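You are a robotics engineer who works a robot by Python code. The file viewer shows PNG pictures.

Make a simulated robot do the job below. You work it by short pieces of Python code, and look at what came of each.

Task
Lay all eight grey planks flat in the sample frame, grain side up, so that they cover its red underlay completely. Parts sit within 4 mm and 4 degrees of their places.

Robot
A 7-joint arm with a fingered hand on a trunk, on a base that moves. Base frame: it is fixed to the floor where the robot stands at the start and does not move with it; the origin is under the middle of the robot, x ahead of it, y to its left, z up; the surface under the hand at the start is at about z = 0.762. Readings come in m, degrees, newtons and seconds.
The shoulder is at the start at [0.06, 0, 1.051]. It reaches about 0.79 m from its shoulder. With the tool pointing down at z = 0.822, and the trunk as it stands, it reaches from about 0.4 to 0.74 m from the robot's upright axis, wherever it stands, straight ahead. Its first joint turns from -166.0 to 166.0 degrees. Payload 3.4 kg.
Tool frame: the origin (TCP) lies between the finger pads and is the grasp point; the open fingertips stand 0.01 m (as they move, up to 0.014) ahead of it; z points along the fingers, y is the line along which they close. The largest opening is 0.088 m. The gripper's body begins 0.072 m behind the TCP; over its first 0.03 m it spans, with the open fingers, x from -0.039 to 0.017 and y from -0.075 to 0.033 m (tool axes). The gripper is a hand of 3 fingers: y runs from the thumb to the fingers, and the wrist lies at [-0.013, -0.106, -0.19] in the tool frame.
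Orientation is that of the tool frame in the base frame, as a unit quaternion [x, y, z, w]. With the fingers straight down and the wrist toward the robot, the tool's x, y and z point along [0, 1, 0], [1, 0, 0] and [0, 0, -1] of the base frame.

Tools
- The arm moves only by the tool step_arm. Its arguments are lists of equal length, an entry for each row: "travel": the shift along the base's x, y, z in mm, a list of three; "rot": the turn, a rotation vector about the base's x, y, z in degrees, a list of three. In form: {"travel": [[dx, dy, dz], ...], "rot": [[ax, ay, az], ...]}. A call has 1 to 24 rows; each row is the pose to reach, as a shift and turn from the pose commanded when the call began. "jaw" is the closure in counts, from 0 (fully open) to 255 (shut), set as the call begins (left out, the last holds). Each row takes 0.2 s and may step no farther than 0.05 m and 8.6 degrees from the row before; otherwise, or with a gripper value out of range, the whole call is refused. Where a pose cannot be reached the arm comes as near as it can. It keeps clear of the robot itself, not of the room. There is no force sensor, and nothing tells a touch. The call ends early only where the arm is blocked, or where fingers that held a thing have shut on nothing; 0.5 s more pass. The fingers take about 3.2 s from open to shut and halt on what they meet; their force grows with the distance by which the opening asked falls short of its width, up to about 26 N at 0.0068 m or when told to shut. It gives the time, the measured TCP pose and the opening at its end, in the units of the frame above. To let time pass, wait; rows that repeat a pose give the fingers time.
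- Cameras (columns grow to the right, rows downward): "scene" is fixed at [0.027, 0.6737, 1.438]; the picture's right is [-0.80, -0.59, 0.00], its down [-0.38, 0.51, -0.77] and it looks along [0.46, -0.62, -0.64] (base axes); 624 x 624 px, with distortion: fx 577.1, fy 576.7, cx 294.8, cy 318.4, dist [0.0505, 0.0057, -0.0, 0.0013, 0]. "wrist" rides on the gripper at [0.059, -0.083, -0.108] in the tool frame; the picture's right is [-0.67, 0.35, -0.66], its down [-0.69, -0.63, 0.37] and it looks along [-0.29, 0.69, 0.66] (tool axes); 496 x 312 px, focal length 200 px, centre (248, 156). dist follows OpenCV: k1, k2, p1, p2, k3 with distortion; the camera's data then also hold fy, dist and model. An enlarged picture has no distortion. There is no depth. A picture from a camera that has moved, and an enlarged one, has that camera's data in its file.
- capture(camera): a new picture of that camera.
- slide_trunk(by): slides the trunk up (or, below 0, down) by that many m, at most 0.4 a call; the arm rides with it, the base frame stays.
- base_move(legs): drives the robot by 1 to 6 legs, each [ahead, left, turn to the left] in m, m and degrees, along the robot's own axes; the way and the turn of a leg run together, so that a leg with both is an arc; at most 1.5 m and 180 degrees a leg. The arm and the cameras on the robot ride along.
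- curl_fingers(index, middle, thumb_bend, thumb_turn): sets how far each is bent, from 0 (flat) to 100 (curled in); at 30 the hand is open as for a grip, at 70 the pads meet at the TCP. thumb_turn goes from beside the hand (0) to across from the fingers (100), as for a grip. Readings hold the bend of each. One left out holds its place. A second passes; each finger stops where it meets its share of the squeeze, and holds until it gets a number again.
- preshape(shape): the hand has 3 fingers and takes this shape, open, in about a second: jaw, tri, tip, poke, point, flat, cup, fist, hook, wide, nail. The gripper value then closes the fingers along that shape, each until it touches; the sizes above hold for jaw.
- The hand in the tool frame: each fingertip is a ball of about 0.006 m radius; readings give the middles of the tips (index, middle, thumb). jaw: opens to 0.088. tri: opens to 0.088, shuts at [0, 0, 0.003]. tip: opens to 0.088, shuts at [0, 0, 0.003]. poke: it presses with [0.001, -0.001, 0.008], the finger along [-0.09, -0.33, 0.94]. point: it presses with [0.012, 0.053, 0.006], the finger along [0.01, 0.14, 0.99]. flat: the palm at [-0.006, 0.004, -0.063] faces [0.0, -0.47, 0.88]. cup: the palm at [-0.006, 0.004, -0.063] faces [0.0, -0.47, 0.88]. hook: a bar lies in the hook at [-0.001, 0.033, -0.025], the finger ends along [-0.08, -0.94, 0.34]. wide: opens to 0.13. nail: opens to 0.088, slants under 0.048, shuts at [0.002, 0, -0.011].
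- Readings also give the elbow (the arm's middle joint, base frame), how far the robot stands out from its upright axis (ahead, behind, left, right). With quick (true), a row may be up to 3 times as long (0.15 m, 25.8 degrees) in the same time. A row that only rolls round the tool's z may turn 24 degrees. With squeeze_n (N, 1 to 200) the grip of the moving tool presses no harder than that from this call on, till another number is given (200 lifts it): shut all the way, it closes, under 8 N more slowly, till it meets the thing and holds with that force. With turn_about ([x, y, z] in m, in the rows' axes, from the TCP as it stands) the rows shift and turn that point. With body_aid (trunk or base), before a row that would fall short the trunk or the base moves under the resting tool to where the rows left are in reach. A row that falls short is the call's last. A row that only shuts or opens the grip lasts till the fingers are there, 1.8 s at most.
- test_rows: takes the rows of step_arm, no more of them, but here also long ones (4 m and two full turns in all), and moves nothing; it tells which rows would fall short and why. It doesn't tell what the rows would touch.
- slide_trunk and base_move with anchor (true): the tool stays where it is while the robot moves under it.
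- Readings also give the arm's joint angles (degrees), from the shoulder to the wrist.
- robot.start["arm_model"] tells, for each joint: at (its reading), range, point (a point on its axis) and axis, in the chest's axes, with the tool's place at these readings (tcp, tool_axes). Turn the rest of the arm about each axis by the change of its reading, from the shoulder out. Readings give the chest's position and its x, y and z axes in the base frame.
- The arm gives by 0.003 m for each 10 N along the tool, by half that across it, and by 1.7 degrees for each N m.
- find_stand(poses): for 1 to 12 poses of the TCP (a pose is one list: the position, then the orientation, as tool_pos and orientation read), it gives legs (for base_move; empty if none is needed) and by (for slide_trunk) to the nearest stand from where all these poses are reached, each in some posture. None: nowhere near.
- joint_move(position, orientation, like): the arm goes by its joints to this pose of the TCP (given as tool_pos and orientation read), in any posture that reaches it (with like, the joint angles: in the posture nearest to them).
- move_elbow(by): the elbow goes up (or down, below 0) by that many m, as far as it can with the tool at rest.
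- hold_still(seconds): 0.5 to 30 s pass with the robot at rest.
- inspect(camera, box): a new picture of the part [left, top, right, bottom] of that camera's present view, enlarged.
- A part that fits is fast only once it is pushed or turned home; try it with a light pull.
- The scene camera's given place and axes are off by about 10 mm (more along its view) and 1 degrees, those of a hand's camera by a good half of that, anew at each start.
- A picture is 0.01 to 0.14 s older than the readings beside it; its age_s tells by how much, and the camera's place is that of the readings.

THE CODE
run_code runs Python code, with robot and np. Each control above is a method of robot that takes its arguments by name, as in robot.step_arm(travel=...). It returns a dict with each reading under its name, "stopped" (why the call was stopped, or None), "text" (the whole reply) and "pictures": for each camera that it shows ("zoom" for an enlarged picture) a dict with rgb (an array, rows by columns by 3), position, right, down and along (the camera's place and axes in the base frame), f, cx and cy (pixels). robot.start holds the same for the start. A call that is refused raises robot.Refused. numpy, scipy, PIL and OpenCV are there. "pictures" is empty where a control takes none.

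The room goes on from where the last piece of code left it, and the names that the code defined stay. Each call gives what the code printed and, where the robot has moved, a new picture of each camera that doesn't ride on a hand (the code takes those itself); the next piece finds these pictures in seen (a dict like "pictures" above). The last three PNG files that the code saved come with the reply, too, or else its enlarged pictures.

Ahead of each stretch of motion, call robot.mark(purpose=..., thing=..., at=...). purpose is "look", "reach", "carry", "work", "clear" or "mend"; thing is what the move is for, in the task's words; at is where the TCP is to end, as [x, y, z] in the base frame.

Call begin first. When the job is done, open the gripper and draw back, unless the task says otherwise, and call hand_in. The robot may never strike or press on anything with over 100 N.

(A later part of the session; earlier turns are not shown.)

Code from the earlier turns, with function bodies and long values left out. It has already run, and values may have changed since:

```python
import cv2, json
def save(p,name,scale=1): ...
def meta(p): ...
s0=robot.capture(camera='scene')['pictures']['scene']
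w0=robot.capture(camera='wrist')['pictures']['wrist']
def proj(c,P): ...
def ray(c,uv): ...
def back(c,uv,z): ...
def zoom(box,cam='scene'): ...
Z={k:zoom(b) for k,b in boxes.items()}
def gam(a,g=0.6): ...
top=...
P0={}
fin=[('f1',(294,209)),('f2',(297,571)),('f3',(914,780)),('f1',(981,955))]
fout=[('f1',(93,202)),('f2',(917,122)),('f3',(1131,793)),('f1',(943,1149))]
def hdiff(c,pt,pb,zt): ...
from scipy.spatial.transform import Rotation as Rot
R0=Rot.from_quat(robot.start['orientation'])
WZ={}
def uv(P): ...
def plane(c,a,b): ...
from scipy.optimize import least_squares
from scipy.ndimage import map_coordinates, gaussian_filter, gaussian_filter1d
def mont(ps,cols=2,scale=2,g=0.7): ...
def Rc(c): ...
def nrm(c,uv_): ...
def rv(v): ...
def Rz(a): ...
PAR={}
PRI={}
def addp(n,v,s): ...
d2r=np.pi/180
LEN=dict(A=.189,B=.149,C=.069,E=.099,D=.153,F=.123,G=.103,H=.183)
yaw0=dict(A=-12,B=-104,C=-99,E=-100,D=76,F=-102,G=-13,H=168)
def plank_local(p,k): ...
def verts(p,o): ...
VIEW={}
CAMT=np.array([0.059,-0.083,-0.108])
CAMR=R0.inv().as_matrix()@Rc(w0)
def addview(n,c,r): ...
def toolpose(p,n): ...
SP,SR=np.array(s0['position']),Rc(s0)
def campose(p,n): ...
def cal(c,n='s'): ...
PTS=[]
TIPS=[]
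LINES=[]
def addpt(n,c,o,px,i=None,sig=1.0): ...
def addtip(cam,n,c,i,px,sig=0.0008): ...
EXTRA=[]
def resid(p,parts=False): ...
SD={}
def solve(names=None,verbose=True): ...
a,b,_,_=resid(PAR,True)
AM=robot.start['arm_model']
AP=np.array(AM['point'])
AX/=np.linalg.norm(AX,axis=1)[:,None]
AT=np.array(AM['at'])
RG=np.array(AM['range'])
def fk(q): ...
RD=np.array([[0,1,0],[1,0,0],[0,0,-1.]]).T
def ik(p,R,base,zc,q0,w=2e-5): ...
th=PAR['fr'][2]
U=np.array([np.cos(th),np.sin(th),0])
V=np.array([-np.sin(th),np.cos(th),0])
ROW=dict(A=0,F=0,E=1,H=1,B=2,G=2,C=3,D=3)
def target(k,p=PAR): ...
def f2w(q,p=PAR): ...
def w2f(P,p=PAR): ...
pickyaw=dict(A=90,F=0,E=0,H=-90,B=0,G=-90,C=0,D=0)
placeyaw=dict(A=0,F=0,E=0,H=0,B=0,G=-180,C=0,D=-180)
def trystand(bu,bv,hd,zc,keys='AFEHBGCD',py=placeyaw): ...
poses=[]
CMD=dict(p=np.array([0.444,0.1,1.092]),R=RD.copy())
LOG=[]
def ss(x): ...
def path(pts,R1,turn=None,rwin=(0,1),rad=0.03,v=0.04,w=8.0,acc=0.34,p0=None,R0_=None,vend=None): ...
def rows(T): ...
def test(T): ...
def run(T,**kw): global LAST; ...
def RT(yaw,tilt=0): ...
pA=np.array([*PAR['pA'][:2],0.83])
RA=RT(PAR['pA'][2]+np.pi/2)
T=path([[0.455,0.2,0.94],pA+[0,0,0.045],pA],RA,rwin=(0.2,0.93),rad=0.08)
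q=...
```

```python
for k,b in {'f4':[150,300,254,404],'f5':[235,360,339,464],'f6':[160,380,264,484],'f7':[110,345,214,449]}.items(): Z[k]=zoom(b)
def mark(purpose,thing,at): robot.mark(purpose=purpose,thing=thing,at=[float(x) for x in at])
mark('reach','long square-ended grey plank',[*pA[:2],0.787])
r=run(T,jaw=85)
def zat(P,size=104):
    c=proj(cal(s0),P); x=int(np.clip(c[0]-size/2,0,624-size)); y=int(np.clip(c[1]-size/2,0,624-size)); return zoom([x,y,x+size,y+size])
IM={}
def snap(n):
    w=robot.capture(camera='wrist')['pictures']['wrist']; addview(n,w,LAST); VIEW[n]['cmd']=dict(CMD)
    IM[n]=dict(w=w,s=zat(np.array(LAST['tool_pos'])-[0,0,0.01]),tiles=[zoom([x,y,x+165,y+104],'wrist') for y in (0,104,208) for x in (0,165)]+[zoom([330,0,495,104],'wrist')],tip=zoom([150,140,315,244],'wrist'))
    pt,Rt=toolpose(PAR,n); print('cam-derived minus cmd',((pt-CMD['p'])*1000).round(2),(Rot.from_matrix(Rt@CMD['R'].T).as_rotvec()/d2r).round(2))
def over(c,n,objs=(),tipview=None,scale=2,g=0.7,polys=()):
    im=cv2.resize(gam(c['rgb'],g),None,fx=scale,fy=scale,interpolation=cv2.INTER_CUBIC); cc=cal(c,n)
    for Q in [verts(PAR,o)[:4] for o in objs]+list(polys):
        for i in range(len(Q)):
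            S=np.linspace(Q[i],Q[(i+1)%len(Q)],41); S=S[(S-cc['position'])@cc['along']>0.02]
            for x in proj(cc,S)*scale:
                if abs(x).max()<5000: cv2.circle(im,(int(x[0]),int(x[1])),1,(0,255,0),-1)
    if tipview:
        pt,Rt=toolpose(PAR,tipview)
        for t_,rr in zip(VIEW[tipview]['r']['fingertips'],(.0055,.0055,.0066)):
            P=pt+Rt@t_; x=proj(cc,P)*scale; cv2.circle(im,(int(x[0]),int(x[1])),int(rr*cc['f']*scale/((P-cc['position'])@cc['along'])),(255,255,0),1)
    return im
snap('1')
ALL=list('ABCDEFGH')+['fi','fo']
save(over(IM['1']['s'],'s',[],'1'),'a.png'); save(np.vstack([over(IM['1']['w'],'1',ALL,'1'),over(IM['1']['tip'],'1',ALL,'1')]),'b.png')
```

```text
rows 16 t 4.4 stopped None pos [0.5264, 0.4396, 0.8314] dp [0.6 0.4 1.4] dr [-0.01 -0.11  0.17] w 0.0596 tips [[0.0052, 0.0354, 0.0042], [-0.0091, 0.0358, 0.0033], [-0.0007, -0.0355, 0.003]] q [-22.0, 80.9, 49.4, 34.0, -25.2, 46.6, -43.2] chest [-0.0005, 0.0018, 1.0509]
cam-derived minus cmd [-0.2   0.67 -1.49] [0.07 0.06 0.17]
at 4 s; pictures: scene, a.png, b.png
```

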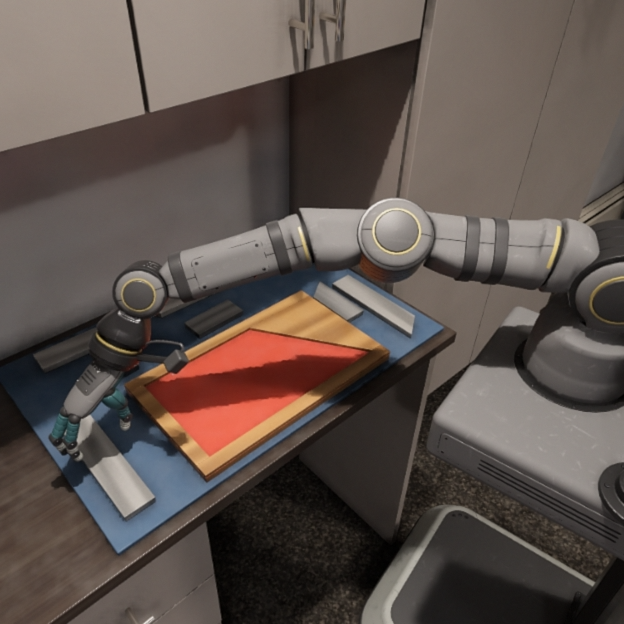

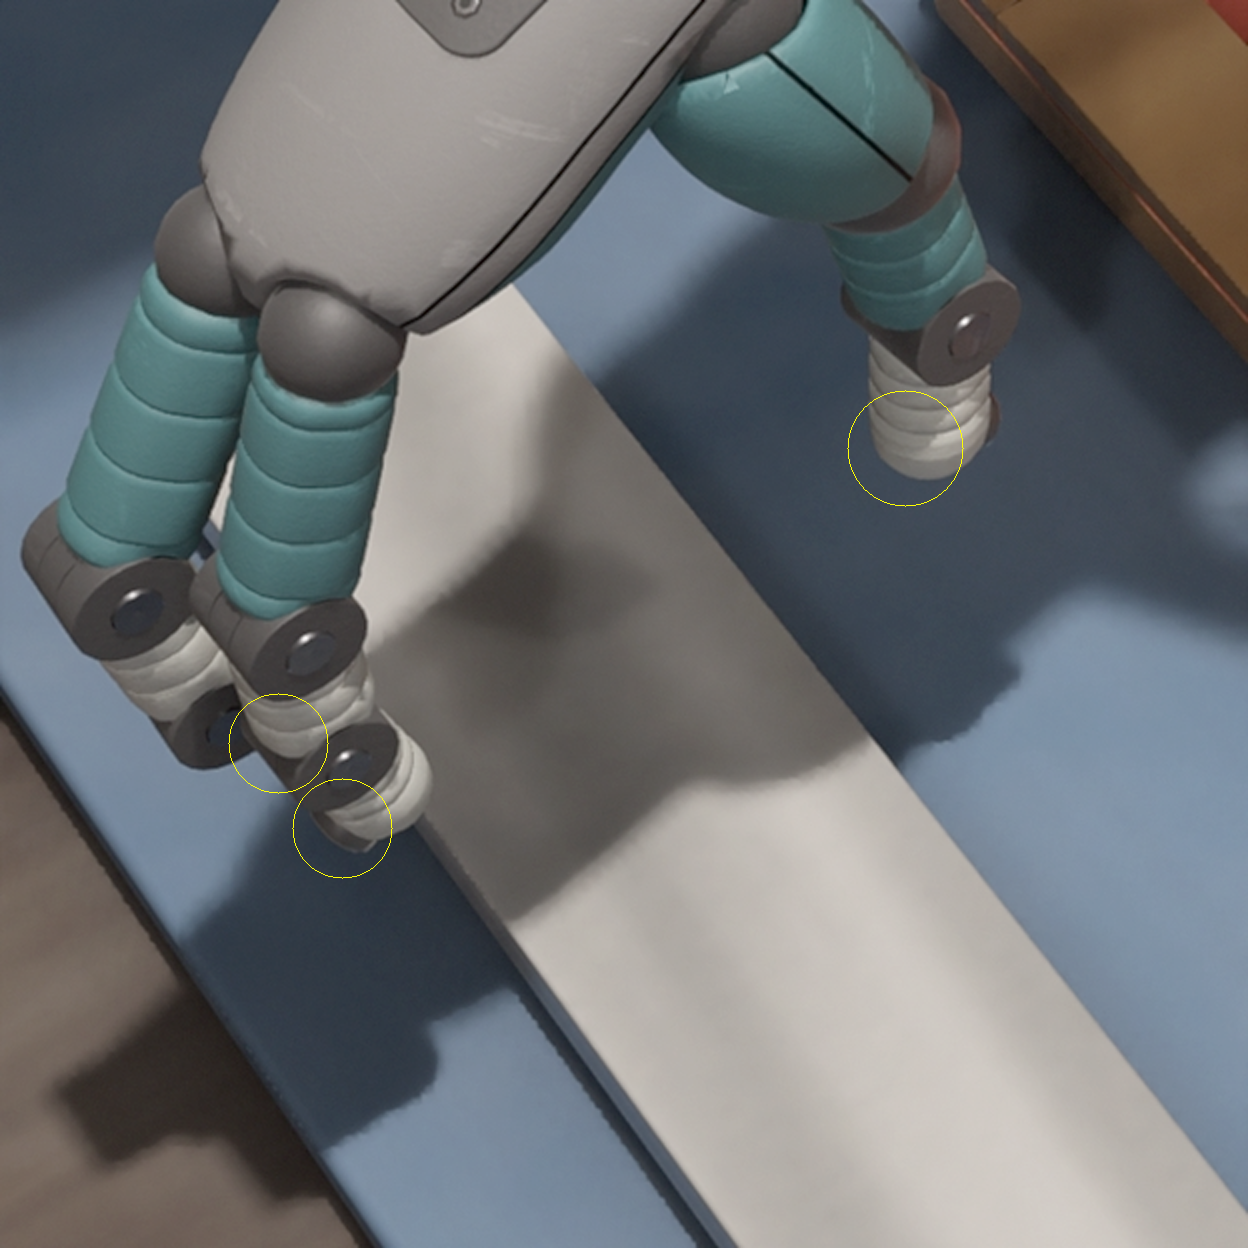

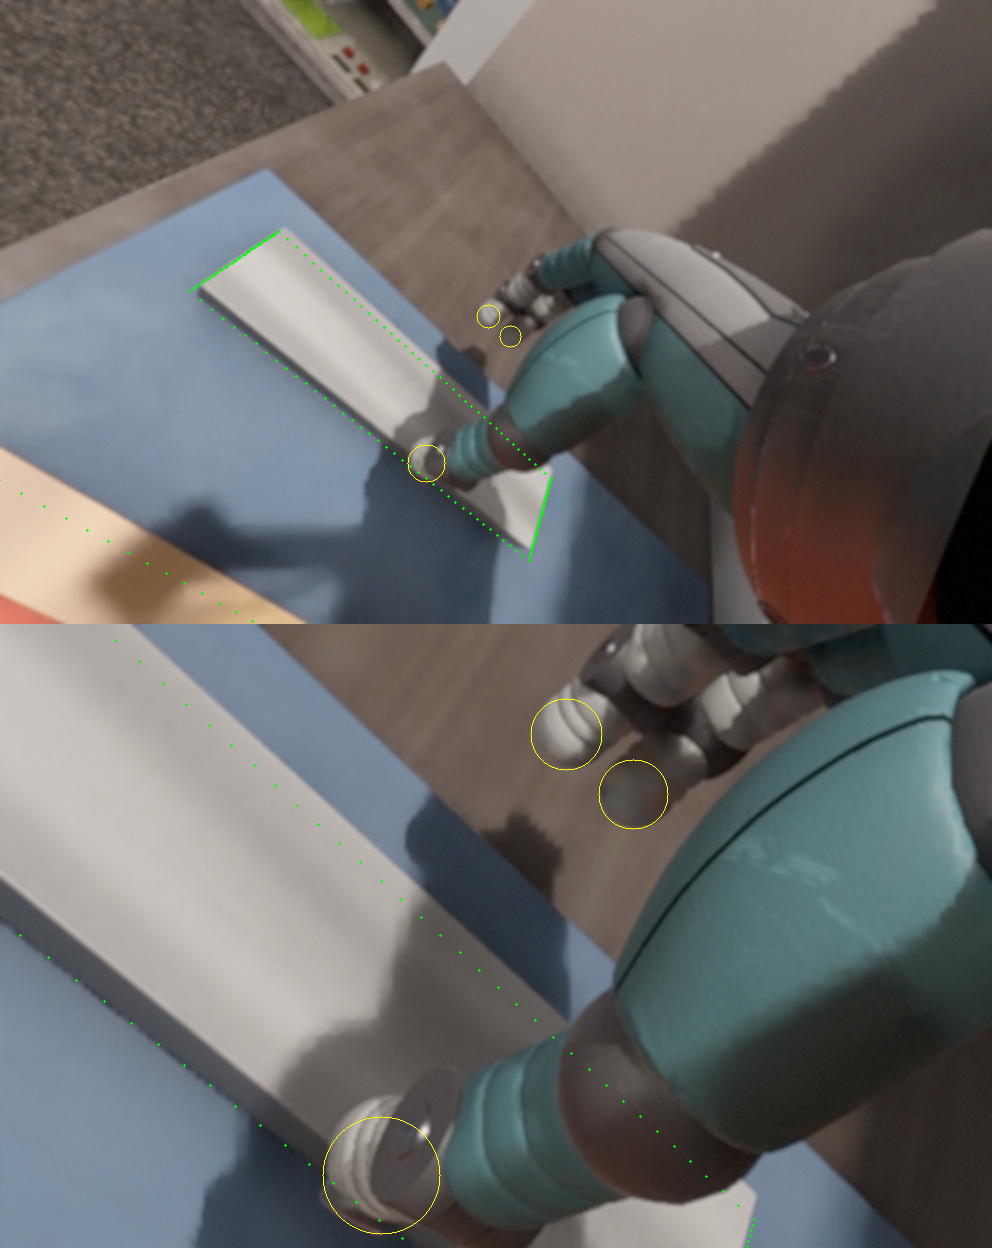

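```python
VIEW['0']['cmd']=dict(p=np.array([0.444,0.1,1.092]),R=RD.copy())
addp('c0',np.zeros(6),[.001]*3+[.2*d2r]*3); addp('ct',np.zeros(6),[.0003]*3+[.1*d2r]*3)
for n in VIEW: addp('v'+n,np.zeros(6),[.0005]*3+[.12*d2r]*3)
def addview(n,c,r):
    VIEW[n]=dict(p=np.array(c['position']),R=Rc(c),r={k:v for k,v in r.items() if k not in('pictures','text')}); addp('v'+n,np.zeros(6),[.0005]*3+[.12*d2r]*3)
def toolpose(p,n):
    v=VIEW[n]['cmd']; e=p['v'+n]+p[VIEW[n].get('c','c0')]; return v['p']+e[:3],rv(e[3:])@v['R']
def lg(R): return np.array([R[2,1]-R[1,2],R[0,2]-R[2,0],R[1,0]-R[0,1]])/2
def poseres(p):
    o=[]
    for n,v in VIEW.items():
        pt,Rt=toolpose(p,n)
        if 'Rq' not in v: v['Rq']=Rot.from_quat(v['r']['orientation']).as_matrix()
        o.append(np.r_[(pt-v['r']['tool_pos'])/.0009,lg(Rt@v['Rq'].T)/(.15*d2r),(pt+Rt@(CAMT+p['ct'][:3])-v['p'])/.0009,lg(Rt@rv(p['ct'][3:])@CAMR@v['R'].T)/(.12*d2r)])
    return np.array(o)
EXTRA[:]=[poseres]
addtip('s','1',IM['1']['s'],0,(383,790));addtip('s','1',IM['1']['s'],2,(929,421))
addtip('1','1',IM['1']['tip'],0,(570,728-624));addtip('1','1',IM['1']['tip'],2,(383,1157-624),0.0012)
for q in [(286,227),(197,286),(552,468),(529,548)]: addpt('1',IM['1']['w'],'A',q,sig=0.7)
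solve(verbose=['sc','wc','zm','c0'])
def fitedge(c,cc,Pa,Pb,win,minlen=25,mask=None,thr=2.0):
    S=np.linspace(Pa,Pb,400)[12:-12]; S=S[(S-cc['position'])@cc['along']>0.03]
    if len(S)<2: return
    x=proj(cc,S); H,W=c['rgb'].shape[:2]; m=win+4
    x=x[(x[:,0]>m)&(x[:,0]<W-m)&(x[:,1]>m)&(x[:,1]<H-m)]
    if len(x)<2: return
    a,b=x[0],x[-1]; L=np.linalg.norm(b-a)
    if L<minlen: return
    d=(b-a)/L; nn=np.array([-d[1],d[0]]); s=np.arange(0,L,1.0); o=np.arange(-win-3,win+3.01,0.25)
    G=a+s[:,None,None]*d+o[None,:,None]*nn-0.5
    I=np.stack([map_coordinates(c['rgb'][...,k].astype(float),[G[...,1],G[...,0]],order=1,mode='nearest') for k in range(3)],-1)
    g=np.linalg.norm(gaussian_filter1d(gaussian_filter1d(I,2,axis=0),2.5,axis=1,order=1),axis=2)*4
    if mask is not None: g=g*(1-map_coordinates(mask.astype(float),[G[...,1],G[...,0]],order=0,mode='nearest'))
    gs=np.sqrt(g); cand=np.arange(-win,win+.01,0.5); t=s/L; sub=slice(None,None,max(1,len(s)//60))
    OO=cand[:,None,None]*(1-t[sub])+cand[None,:,None]*t[sub]
    sc=gs[np.arange(len(s))[sub][None,None,:],np.round((OO-o[0])*4).astype(int)].sum(2)
    i,j=np.unravel_index(sc.argmax(),sc.shape); off=cand[i]*(1-t)+cand[j]*t
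    k=np.round((off-o[0])*4).astype(int)[:,None]+np.arange(-6,7); gg=np.take_along_axis(g,k,1); am=gg.argmax(1); ok=(am>0)&(am<12)&(gg.max(1)>thr)
    am=np.clip(am,1,11); ii=np.arange(len(s)); y0,y1,y2=gg[ii,am-1],gg[ii,am],gg[ii,am+1]; pos=o[k[ii,am]]+0.25*0.5*(y0-y2)/(y0-2*y1+y2-1e-9)
    inl=ok.copy()
    for tol in (0.9,0.6,0.45):
        if inl.sum()<minlen*0.8: return
        co=np.polyfit(s[inl],pos[inl],1); inl=ok&(abs(np.polyval(co,s)-pos)<tol)
    if inl.sum()<max(minlen*0.8,0.3*len(s) if mask is None else 0): return
    e=s[inl].mean()+np.array([-1,1])*s[inl].std()
    return a+e[:,None]*d+np.polyval(co,e)[:,None]*nn,inl.sum(),(a+s[:,None]*d+pos[:,None]*nn)[inl]
HANDPOLY=np.array([(380,500),(392,440),(470,405),(500,370),(520,352),(470,345),(470,295),(520,255),(600,218),(700,235),(810,300),(900,250),(992,215),(992,624),(745,624),(730,520),(640,415),(530,470),(470,505),(400,535)])/2
def handmask(c):
    m=np.zeros(c['rgb'].shape[:2],np.uint8); q=nrm(w0,HANDPOLY)*c['f']+[c['cx'],c['cy']]; cv2.fillPoly(m,[q.round().astype(np.int32)],1); return m
def addedges(n,c,objs,win=3,sig=0.5):
    cc=cal(c,n); mask=handmask(c) if n!='s' else None; out=[]
    for o in objs:
        Q=verts(PAR,o)[:4]
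        for i in range(4):
            j=(i+1)%4; f=fitedge(c,cc,Q[i],Q[j],win,mask=mask)
            if f is None: continue
            nv=np.cross(Q[j]-Q[i],[0,0,1]); nv*=np.sign(nv@(Q[i]-Q.mean(0)))*(-1 if o=='fi' else 1)
            facing=nv@(cc['position']-Q[i])>0; dist=np.linalg.norm(back(cc,f[0].mean(0),Q[0,2])-cc['position'])
            s=np.hypot(sig/c['f'],(0.0004 if facing else 0.00012)/dist)
            LINES.append((n,o,i,j,nrm(c,f[0]),s)); out.append(f[2])
    return out
SETS=[('s',Z['A'],['A']),('s',Z['B'],['B','C']),('s',Z['D'],['D','E']),('s',Z['F'],['F']),('s',Z['G'],['G','H'])]+[('s',Z['f%d'%i],['fi','fo']) for i in range(1,8)]+[('0',WZ[k],ALL) for k in 'abcdefg']+[('1',c,['A','fo','fi']) for c in IM['1']['tiles']]
def redo(win):
    LINES.clear()
    for n,c,o in SETS: addedges(n,c,o,win)
redo(4); solve(verbose=False); redo(3)
PTS[:]=[(n,o,i,m,s*(1 if i>3 else 2)) for n,o,i,m,s in PTS]
solve()
a,b,l,e=resid(PAR,True); print(b.round(1)); print(e[0].round(1)); print(len(l),l.std(),[(x[:3],y.round(1).tolist()) for x,y in zip(LINES,l) if abs(y).max()>2])
```

```text
sc [-0.0017 -0.0092 -0.0137 -0.0042 -0.0034 -0.0121] [0.0023 0.0012 0.0015 0.0012 0.0027 0.0016]
wc [ 0.0058  0.002  -0.0112  0.0049  0.0053  0.0042] [0.0007 0.0008 0.0007 0.003  0.0026 0.0023]
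zm [0.7732] [0.0011]
c0 [ 0.0002  0.0003  0.      0.0011 -0.0008  0.0011] [0.0005 0.0005 0.0006 0.0017 0.0017 0.0018]
cost 30.875482395933666 277
cost 65.19041074410956 547
sc [-0.0029 -0.0078 -0.0141 -0.0028 -0.0019 -0.0108] [0.0016 0.0009 0.0013 0.0008 0.002  0.0013]
wc [ 0.0059  0.0016 -0.0115  0.0039  0.0053  0.0057] [0.0005 0.0006 0.0005 0.0023 0.002  0.0019]
zm [0.7736] [0.001]
t [0.0102] [0.0004]
hf [0.0164] [0.0004]
hu [0.0108] [0.0005]
W [0.0443] [0.0001]
sl [0.6659] [0.0026]
LA [0.1891] [0.0005]
LB [0.1492] [0.0004]
LC [0.0692] [0.0002]
LE [0.0992] [0.0003]
LD [0.1543] [0.0005]
LF [0.1242] [0.0005]
LG [0.1039] [0.0004]
LH [0.184] [0.0005]
pA [ 0.5264  0.4433 -0.2033] [0.0007 0.0006 0.0025]
pB [ 0.7537  0.3097 -1.807 ] [0.0011 0.0008 0.0038]
pC [ 0.6638  0.318  -1.7194] [0.0009 0.0007 0.0046]
pE [ 0.6232  0.1225 -1.7388] [0.0009 0.0007 0.0047]
pD [0.7122 0.1092 1.3342] [0.0011 0.0008 0.0039]
pF [ 0.675  -0.0718 -1.7735] [0.0013 0.001  0.0044]
pG [ 0.4726 -0.0473 -0.2087] [0.001  0.0009 0.0041]
pH [ 0.4152 -0.0947  2.9391] [0.001  0.0009 0.0031]
fr [ 0.4129  0.355  -0.204 ] [0.0006 0.0005 0.0021]
fd [0.1804 0.3307 0.0214 0.0218 0.0215 0.0214] [0.0004 0.0007 0.0001 0.0001 0.0001 0.0003]
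v0 [ 0.      0.0001  0.0001  0.0003 -0.0005 -0.0004] [0.0004 0.0004 0.0004 0.0017 0.0017 0.0015]
v1 [ 0.     -0.0001 -0.0001  0.      0.0004  0.0008] [0.0004 0.0004 0.0004 0.0017 0.0017 0.0015]
c0 [ 0.0001  0.0003  0.      0.0008 -0.0004  0.001 ] [0.0005 0.0005 0.0006 0.0017 0.0017 0.0018]
ct [ 0.     -0.      0.0002  0.0002  0.0008 -0.0001] [0.0003 0.0003 0.0003 0.0013 0.0014 0.0014]
cost 42.76662204460563 549
[[-0.3  0.2]
 [ 0.2 -0.3]
 [-0.3 -1.2]
 [-0.7 -0.4]
 [ 0.   0.8]
 [ 0.9 -1.5]
 [-0.7  0.4]
 [ 0.6 -0.4]
 [-0.6  1.2]
 [ 0.2  1.1]]
[-0.4  0.1 -0.6 -0.7 -0.3  0.2  0.6  0.2  0.7 -0.4 -0.3  0.4 -0.5 -0.2 -1.7  0.4  0.7 -0.4  0.2 -0.4  1.3 -0.2 -0.1 -0.5]
136 0.36601139108360886 []
at 4 s; pictures: none, as the robot has not moved
```

```python
th=PAR['fr'][2]; U=np.array([np.cos(th),np.sin(th),0]); V=np.array([-np.sin(th),np.cos(th),0])
gA=np.array([*PAR['pA'][:2],PAR['zm'][0]+0.011])-PAR['c0'][:3]; RA=RT(PAR['pA'][2]+np.pi/2)
T=path([gA+[0,0,0.02],gA],RA,v=0.025)
mark('reach','long square-ended grey plank',gA)
r=run(T); snap('2')
save(over(IM['2']['s'],'s',['A'],'2'),'a.png'); save(np.vstack([over(IM['2']['w'],'2',ALL,'2'),over(IM['2']['tip'],'2',ALL,'2')]),'b.png')
```

```text
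rows 5 t 6.3 stopped None pos [0.5267, 0.4426, 0.7861] dp [ 0.4 -0.4  1.5] dr [-0.01 -0.11  0.28] w 0.0596 tips [[0.0052, 0.0354, 0.0042], [-0.0091, 0.0358, 0.0033], [-0.0007, -0.0355, 0.003]] q [-26.2, 89.0, 49.6, 24.1, -24.5, 46.8, -47.5] chest [-0.0005, 0.0019, 1.0508]
cam-derived minus cmd [0.14 0.29 0.02] [ 0.05 -0.02  0.06]
at 6 s; pictures: scene, a.png, b.png
```

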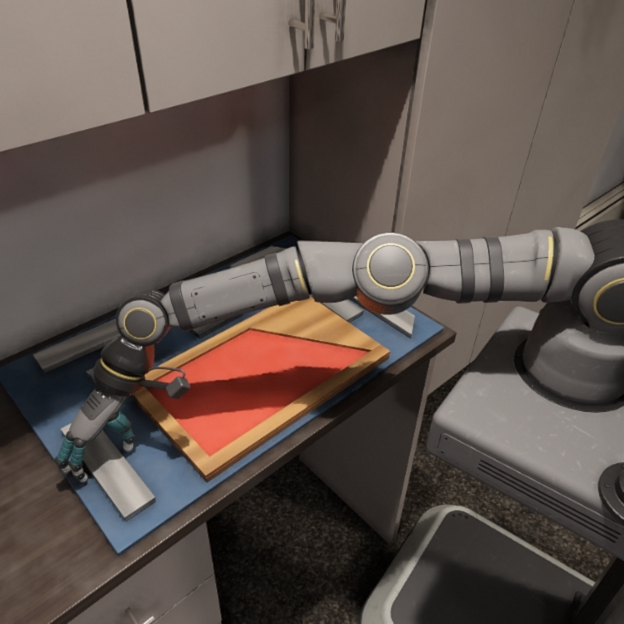

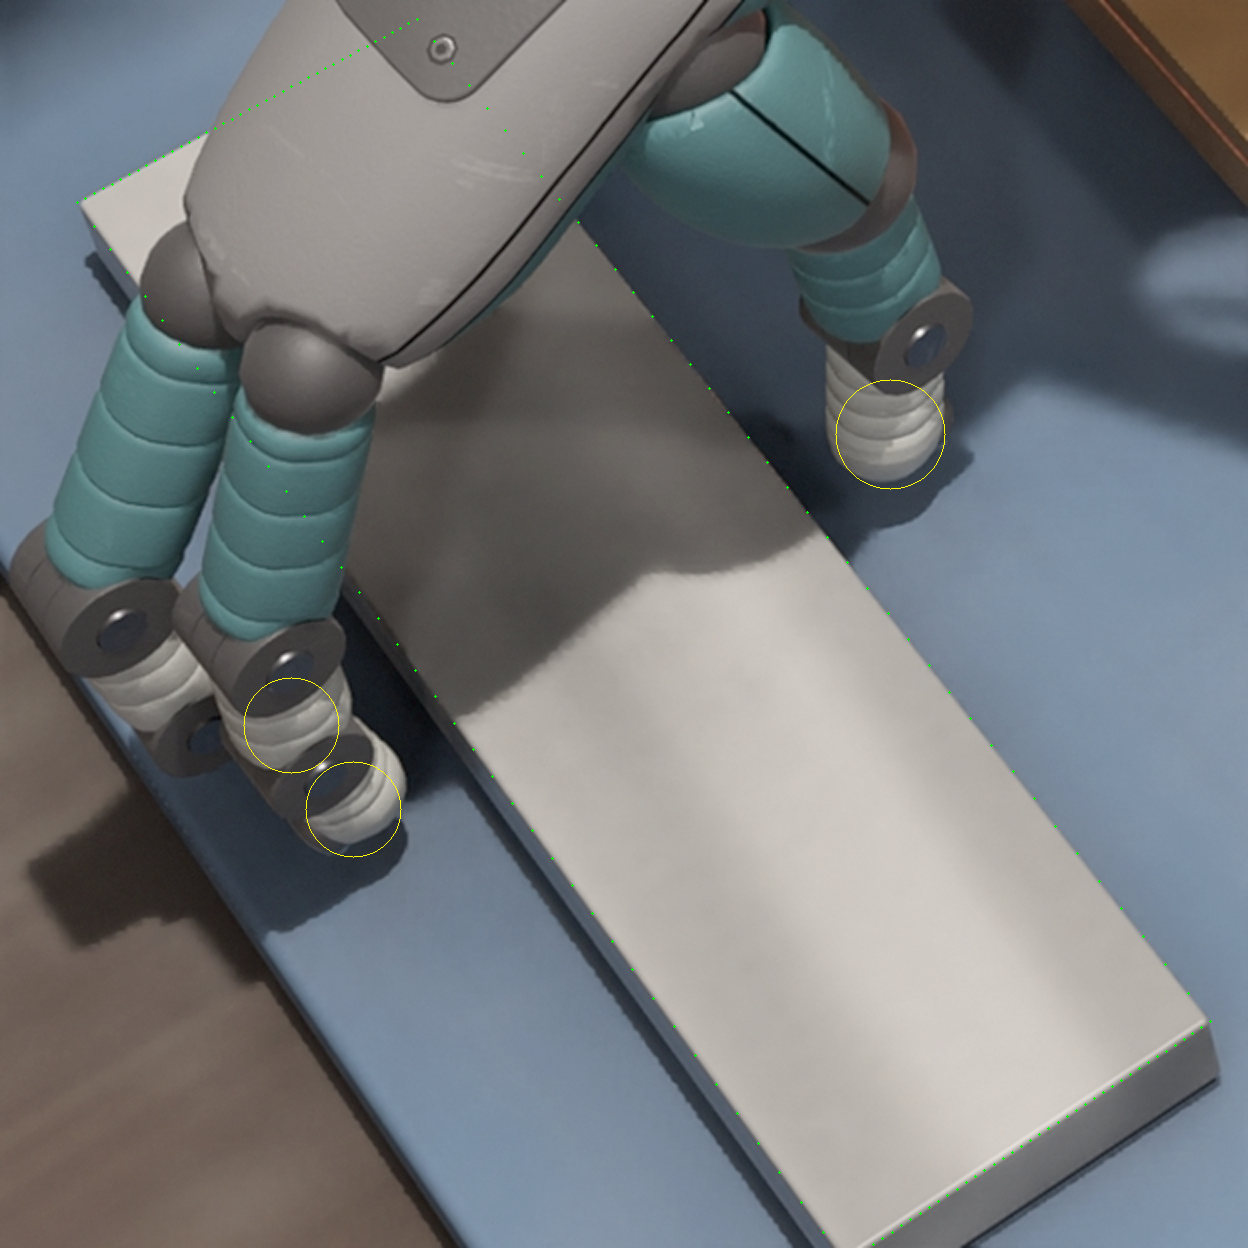

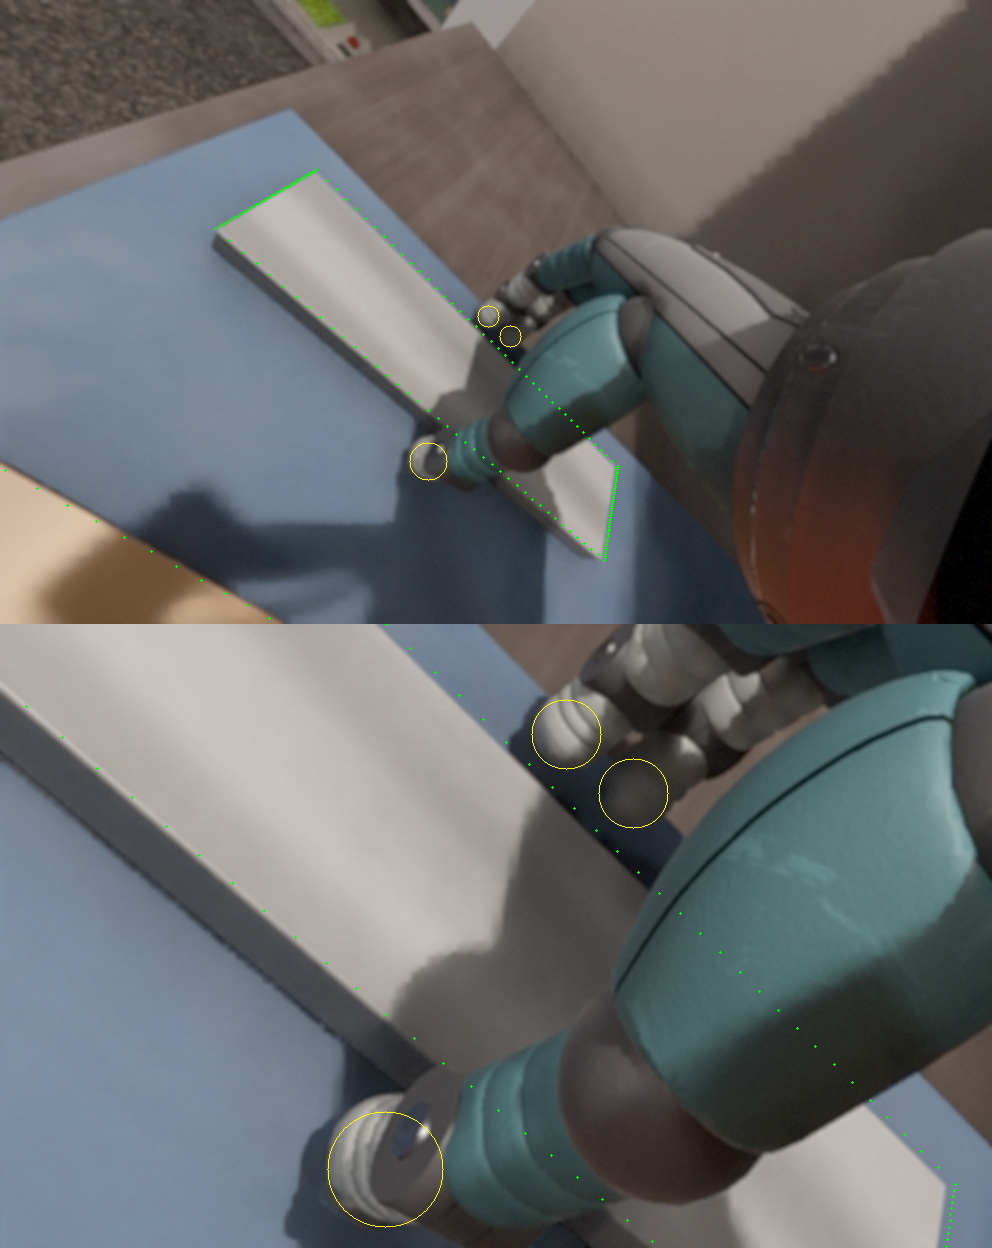

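```python
addtip('s','2',IM['2']['s'],0,(360,797));addtip('s','2',IM['2']['s'],2,(885,425))
for c in IM['2']['tiles']: SETS.append(('2',c,['A','fo','fi'])); addedges('2',c,['A','fo','fi'],5)
solve(verbose=False); redo(3); solve(verbose=['sc','wc','zm','t','W','LA','pA','c0','v1','v2','fd'])
a,b,l,e=resid(PAR,True); print(b.round(1).tolist()); print(e[0].reshape(-1,12).round(1)); print(len(l),l.std(),[(x[:3],y.round(1).tolist()) for x,y in zip(LINES,l) if abs(y).max()>2])
def tipsw(n): pt,Rt=toolpose(PAR,n); return pt+np.array(VIEW[n]['r']['fingertips'])@Rt.T
def inplank(P,k): q=PAR['p'+k]; return ((P-[q[0],q[1],PAR['zm'][0]])@Rz(q[2])*1000).round(1)
print(inplank(tipsw('2'),'A'))
for n in VIEW:
    r_=VIEW[n]['r']; print(n,(fk(r_['joint angles'])[0]+[0,0,1.0505]-VIEW[n]['cmd']['p'])*1000)
```

```text
cost 50.62466738120891 591
sc [-0.0026 -0.0077 -0.0154 -0.0027 -0.002  -0.0108] [0.0015 0.0009 0.0011 0.0008 0.0018 0.0012]
wc [ 0.0059  0.0018 -0.0116  0.0043  0.0055  0.0058] [0.0004 0.0005 0.0004 0.0021 0.0018 0.0018]
zm [0.7732] [0.0008]
t [0.0102] [0.0004]
W [0.0444] [0.0001]
LA [0.1896] [0.0004]
pA [ 0.5266  0.4436 -0.2036] [0.0006 0.0005 0.0023]
fd [0.1808 0.3313 0.0215 0.0219 0.0216 0.0215] [0.0003 0.0006 0.0001 0.0001 0.0001 0.0003]
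v1 [ 0.      0.0002 -0.0007  0.0002  0.0002  0.0001] [0.0003 0.0003 0.0004 0.0015 0.0015 0.0014]
c0 [ 0.0001  0.0003  0.0004  0.0005 -0.0004  0.0018] [0.0004 0.0004 0.0005 0.0015 0.0015 0.0016]
v2 [ 0.     -0.0001  0.0011 -0.0002  0.      0.0019] [0.0003 0.0003 0.0005 0.0015 0.0015 0.0015]
cost 50.54580741896693 589
[[-0.3, 0.2], [0.2, -0.3], [-0.5, -1.2], [-0.8, -0.4], [-0.1, 0.7], [0.8, -1.6], [-0.5, 0.3], [0.7, -0.4], [-0.7, 1.2], [0.2, 1.0], [-0.7, 0.1], [0.7, -0.4]]
[[-0.5  0.  -0.4 -0.8 -0.3  0.2  0.6  0.2  1.  -0.4 -0.3  0.2]
 [-0.5  0.1 -1.8  0.3  0.7 -0.4  0.1 -0.   1.2 -0.2  0.1 -0.5]
 [-0.3  0.7  0.1  0.2  0.6 -0.5  0.5 -1.5 -0.9 -0.2 -0.5  0.3]]
145 0.36215532584027466 []
[[ -5.4  35.    8.8]
 [  8.9  35.4   9.7]
 [  0.8 -35.9  10. ]]
0 [ 1.0188 -0.8595 -0.1382]
1 [ 0.8712 -0.959   0.8538]
2 [ 0.7889 -1.2536  2.2058]
at 6 s; pictures: none, as the robot has not moved
```

```python
g=CMD['p']+[0,0,-0.002]
mark('reach','long square-ended grey plank',g)
r=run([(g,RA)]*5,jaw=255,squeeze_n=12); snap('3')
save(over(IM['3']['s'],'s',['A'],'3'),'a.png'); save(np.vstack([over(IM['3']['w'],'3',ALL,'3'),over(IM['3']['tip'],'3',ALL,'3')]),'b.png')
print((fk(r['joint angles'])[0]+[0,0,1.0505]-CMD['p'])*1000, r['bend'])
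```

```text
rows 5 t 7.9 stopped None pos [0.5273, 0.4408, 0.7834] dp [ 1.  -2.2  0.8] dr [-0.01 -0.11  0.28] w 0.0396 tips [[0.0055, 0.0254, 0.0029], [-0.0094, 0.025, 0.0031], [0.0006, -0.0266, 0.002]] q [-26.1, 89.1, 49.6, 24.2, -24.4, 46.6, -47.6] chest [-0.0005, 0.0019, 1.0508]
cam-derived minus cmd [0.11 0.29 0.44] [ 0.03 -0.02  0.1 ]
[ 0.9969 -1.5311  3.0596] [53.0, 53.0, 50.0, 100.0]
at 8 s; pictures: scene, a.png, b.png
```

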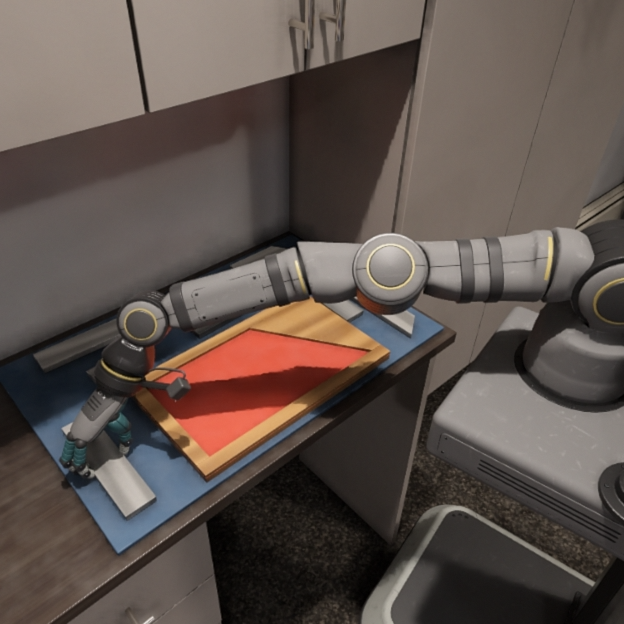

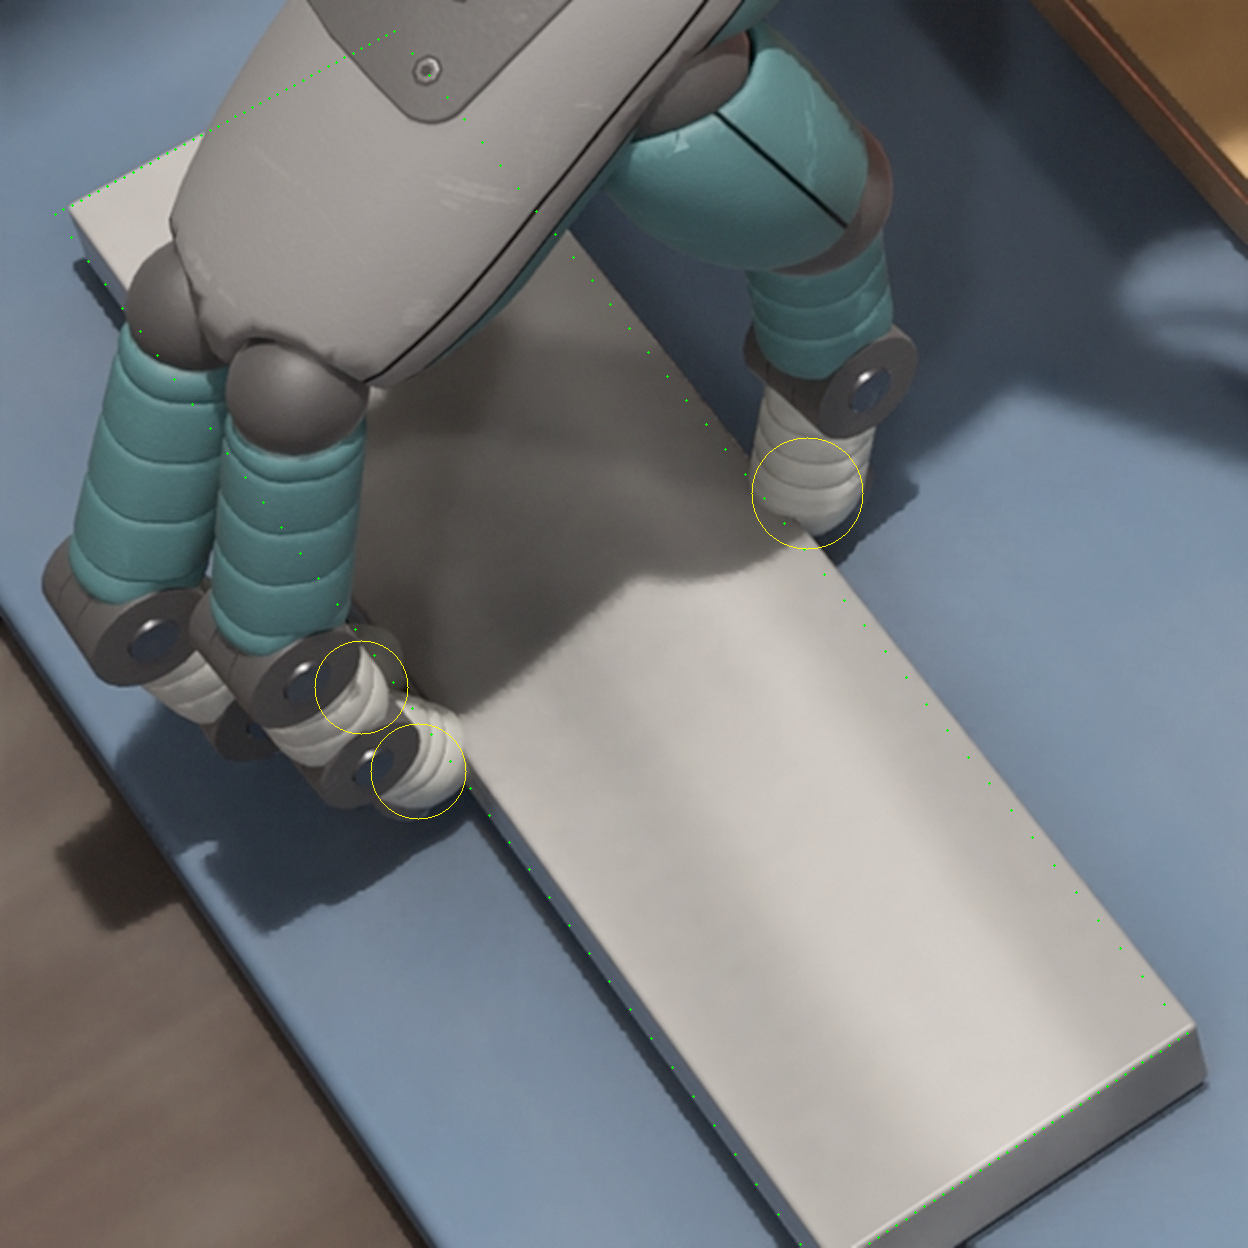

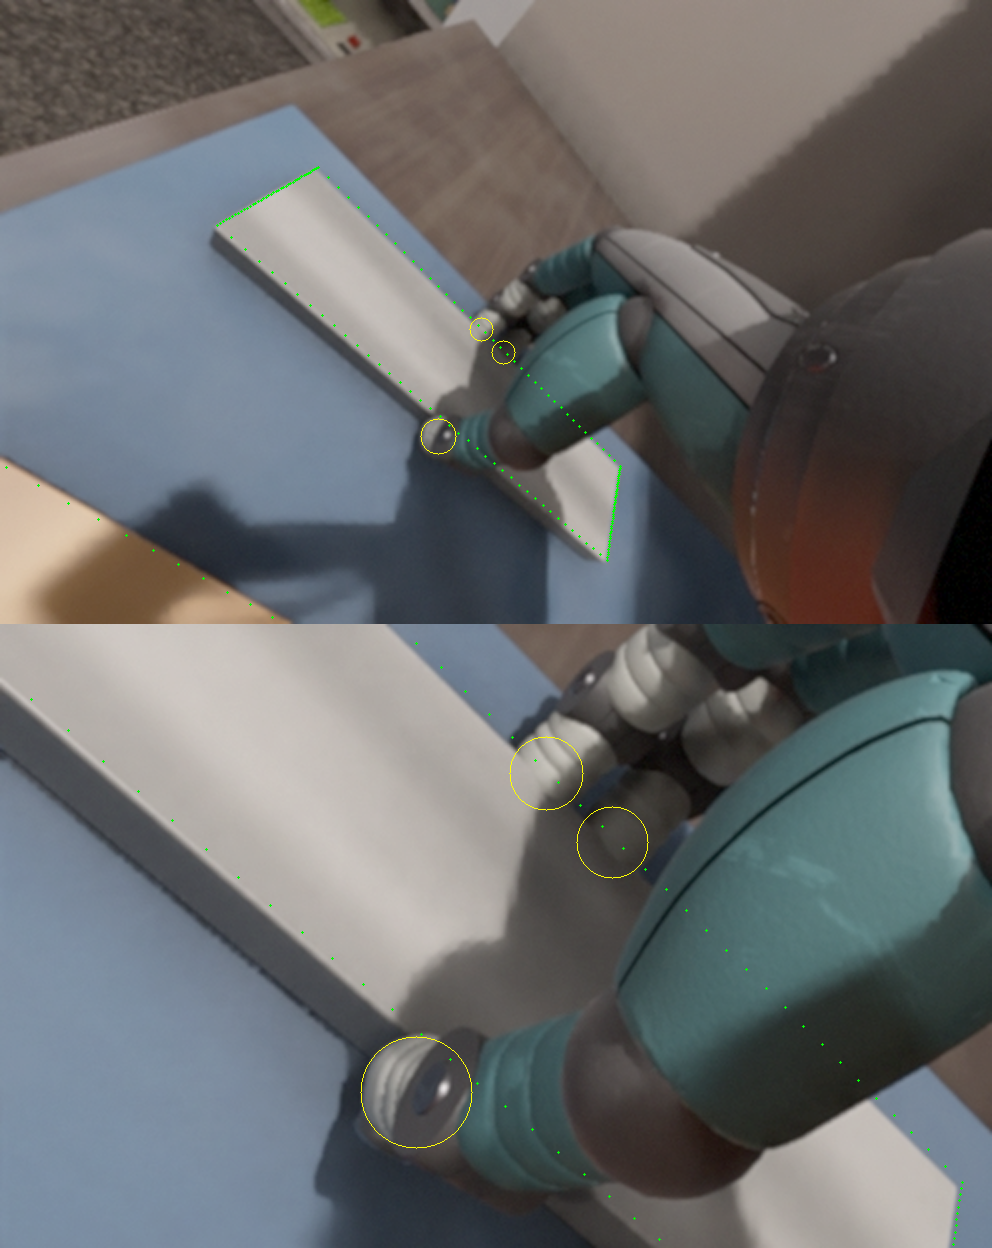

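```python
addp('pA3',PAR['pA']+[-0.0003,-0.0014,0],[.01,.01,.1])
for it in range(2):
    LINES[:]=[x for x in LINES if x[0]!='3' and x[1]!='A3']
    addedges('s',IM['3']['s'],['A3'],5 if it==0 else 3)
    for c in IM['3']['tiles']: addedges('3',c,['A3','fo'],8 if it==0 else 3)
    solve(['pA3','v3'])
print(inplank(tipsw('3'),'A3'))
c1=zoom([180,190,263,242],'wrist');c2=zoom([210,140,293,192],'wrist')
save(np.vstack([over(c1,'3',['A3'],'3'),over(c2,'3',['A3'],'3')]),'b.png')
```

```text
pA3 [ 0.5265  0.4421 -0.2037] [0.0001 0.0001 0.0016]
v3 [ 0.0004 -0.0007  0.0007  0.0005  0.0007  0.0022] [0.0002 0.0001 0.0001 0.0012 0.0012 0.0012]
cost 50.44683349283363 547
pA3 [ 0.5265  0.4421 -0.2033] [0.0001 0.0001 0.0016]
v3 [ 0.0004 -0.0007  0.0008  0.0008  0.0011  0.0022] [0.0002 0.0001 0.0001 0.0012 0.0011 0.0011]
cost 51.15810577283752 549
[[ -5.4  25.9   7.7]
 [  9.5  25.6   7.5]
 [ -0.3 -26.1   8.6]]
at 8 s; pictures: b.png
```

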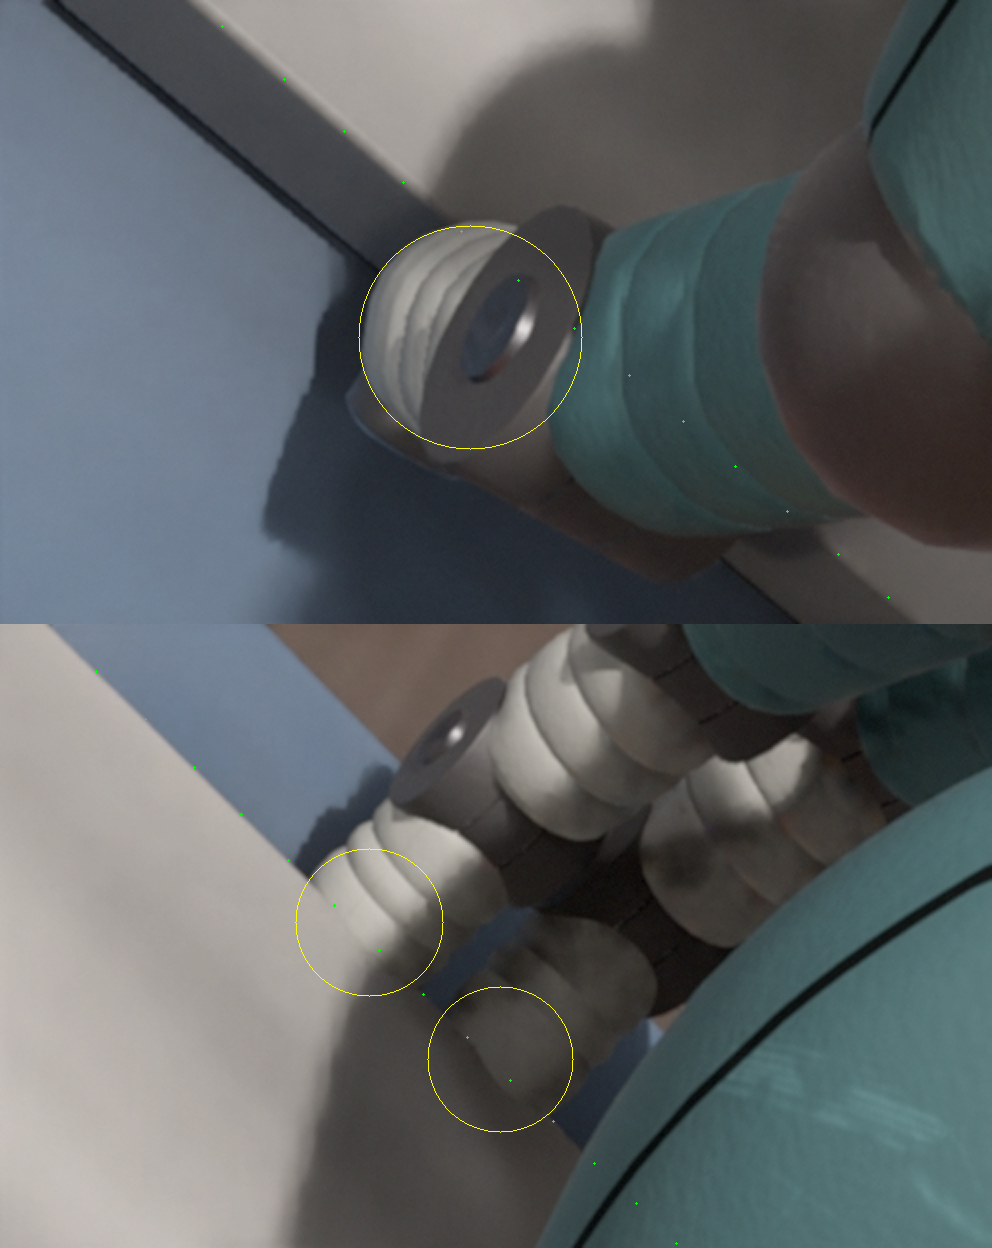

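```python
_verts0=verts
HOLD={}
def heldpose(p,o):
    k,n=o.split('@'); pt,Rt=toolpose(p,n); e=p['h'+o]; a,B=HOLD[o]
    return pt+Rt@(a+e[:3]),Rt@B@rv(e[3:])
def verts(p,o):
    if '@' not in o: return _verts0(p,o)
    a,B=heldpose(p,o); Q=plank_local(p,o[0]); return np.vstack([Q+[0,0,p['t'][0]],Q])@B.T+a
def inhand_from_rest(o,n):
    q=PAR['p'+o]; pt,Rt=toolpose(PAR,n); return Rt.T@(np.array([q[0],q[1],PAR['zm'][0]])-pt),Rt.T@Rz(q[2])
def inhand(o): e=PAR['h'+o]; a,B=HOLD[o]; return a+e[:3],B@rv(e[3:])
def sub_solve(names,keep,verbose=False):
    global LINES,PTS,TIPS
    sv=LINES,PTS,TIPS; LINES=[x for x in LINES if keep(x)];PTS=[];TIPS=[]
    try:
        solve(names,verbose); l=resid(PAR,True)[2]; out=(len(l),round(float(np.std(l)),2) if len(l) else None,[(x[:3],y.round(1).tolist()) for x,y in zip(LINES,l) if abs(y).max()>2.5])
    finally: LINES,PTS,TIPS=sv
    return out
def fitheld(k,n,h0,static=('fo','fi'),wins=(8,3)):
    o=k+'@'+n; HOLD[o]=h0; addp('h'+o,np.zeros(6),[.003]*3+[3*d2r]*3)
    IM[n]['big']=zat(verts(PAR,o)[:4].mean(0),130 if k in 'AHDB' else 104)
    keep=lambda x:x[0]==n or x[1]==o
    for w in wins:
        LINES[:]=[x for x in LINES if not keep(x)]
        addedges('s',IM[n]['big'],[o],min(w,6))
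        for c in IM[n]['tiles']: addedges(n,c,[o]+list(static),w)
        out=sub_solve(['h'+o,'v'+n],keep)
    print(out,'h',(PAR['h'+o]*([1000]*3+[1/d2r]*3)).round(2),'v',(PAR['v'+n]*([1000]*3+[1/d2r]*3)).round(2))
    a,B=heldpose(PAR,o); print('tips in plank',((tipsw(n)-a)@B*1000).round(1).tolist())
    return o
hA=inhand_from_rest('A3','3')
up=CMD['p']+[-0.004,-0.004,0.032]
mark('carry','long square-ended grey plank',f2w(target('A'))+[0,0,0.013])
r=run(path([up],RA,v=0.016)); snap('4')
o=fitheld('A','4',hA)
save(over(IM['4']['big'],'s',[o],'4'),'a.png'); save(np.vstack([over(IM['4']['w'],'4',[o,'fo'],'4'),over(IM['4']['tip'],'4',[o],'4')]),'b.png')
```

```text
rows 5 t 9.4 stopped None pos [0.5244, 0.4382, 0.8163] dp [ 2.1 -0.8  1.7] dr [-0.01 -0.11  0.17] w 0.0395 tips [[0.0055, 0.0254, 0.0029], [-0.0094, 0.025, 0.0031], [0.0006, -0.0266, 0.002]] q [-21.6, 81.5, 48.5, 35.6, -24.6, 44.5, -43.6] chest [-0.0005, 0.0019, 1.0508]
cam-derived minus cmd [0.11 0.29 0.44] [ 0.03 -0.02  0.1 ]
cost 17.640377827025198 98
cost 17.974677006800828 102
(15, 0.24, []) h [-0.1   0.07  0.01  0.09  0.15 -0.72] v [ 1.29 -0.42  0.87 -0.02  0.07  0.06]
tips in plank [[-5.9, 25.8, 7.7], [9.0, 25.6, 7.5], [-0.1, -26.1, 8.6]]
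at 9 s; pictures: scene, a.png, b.png
```

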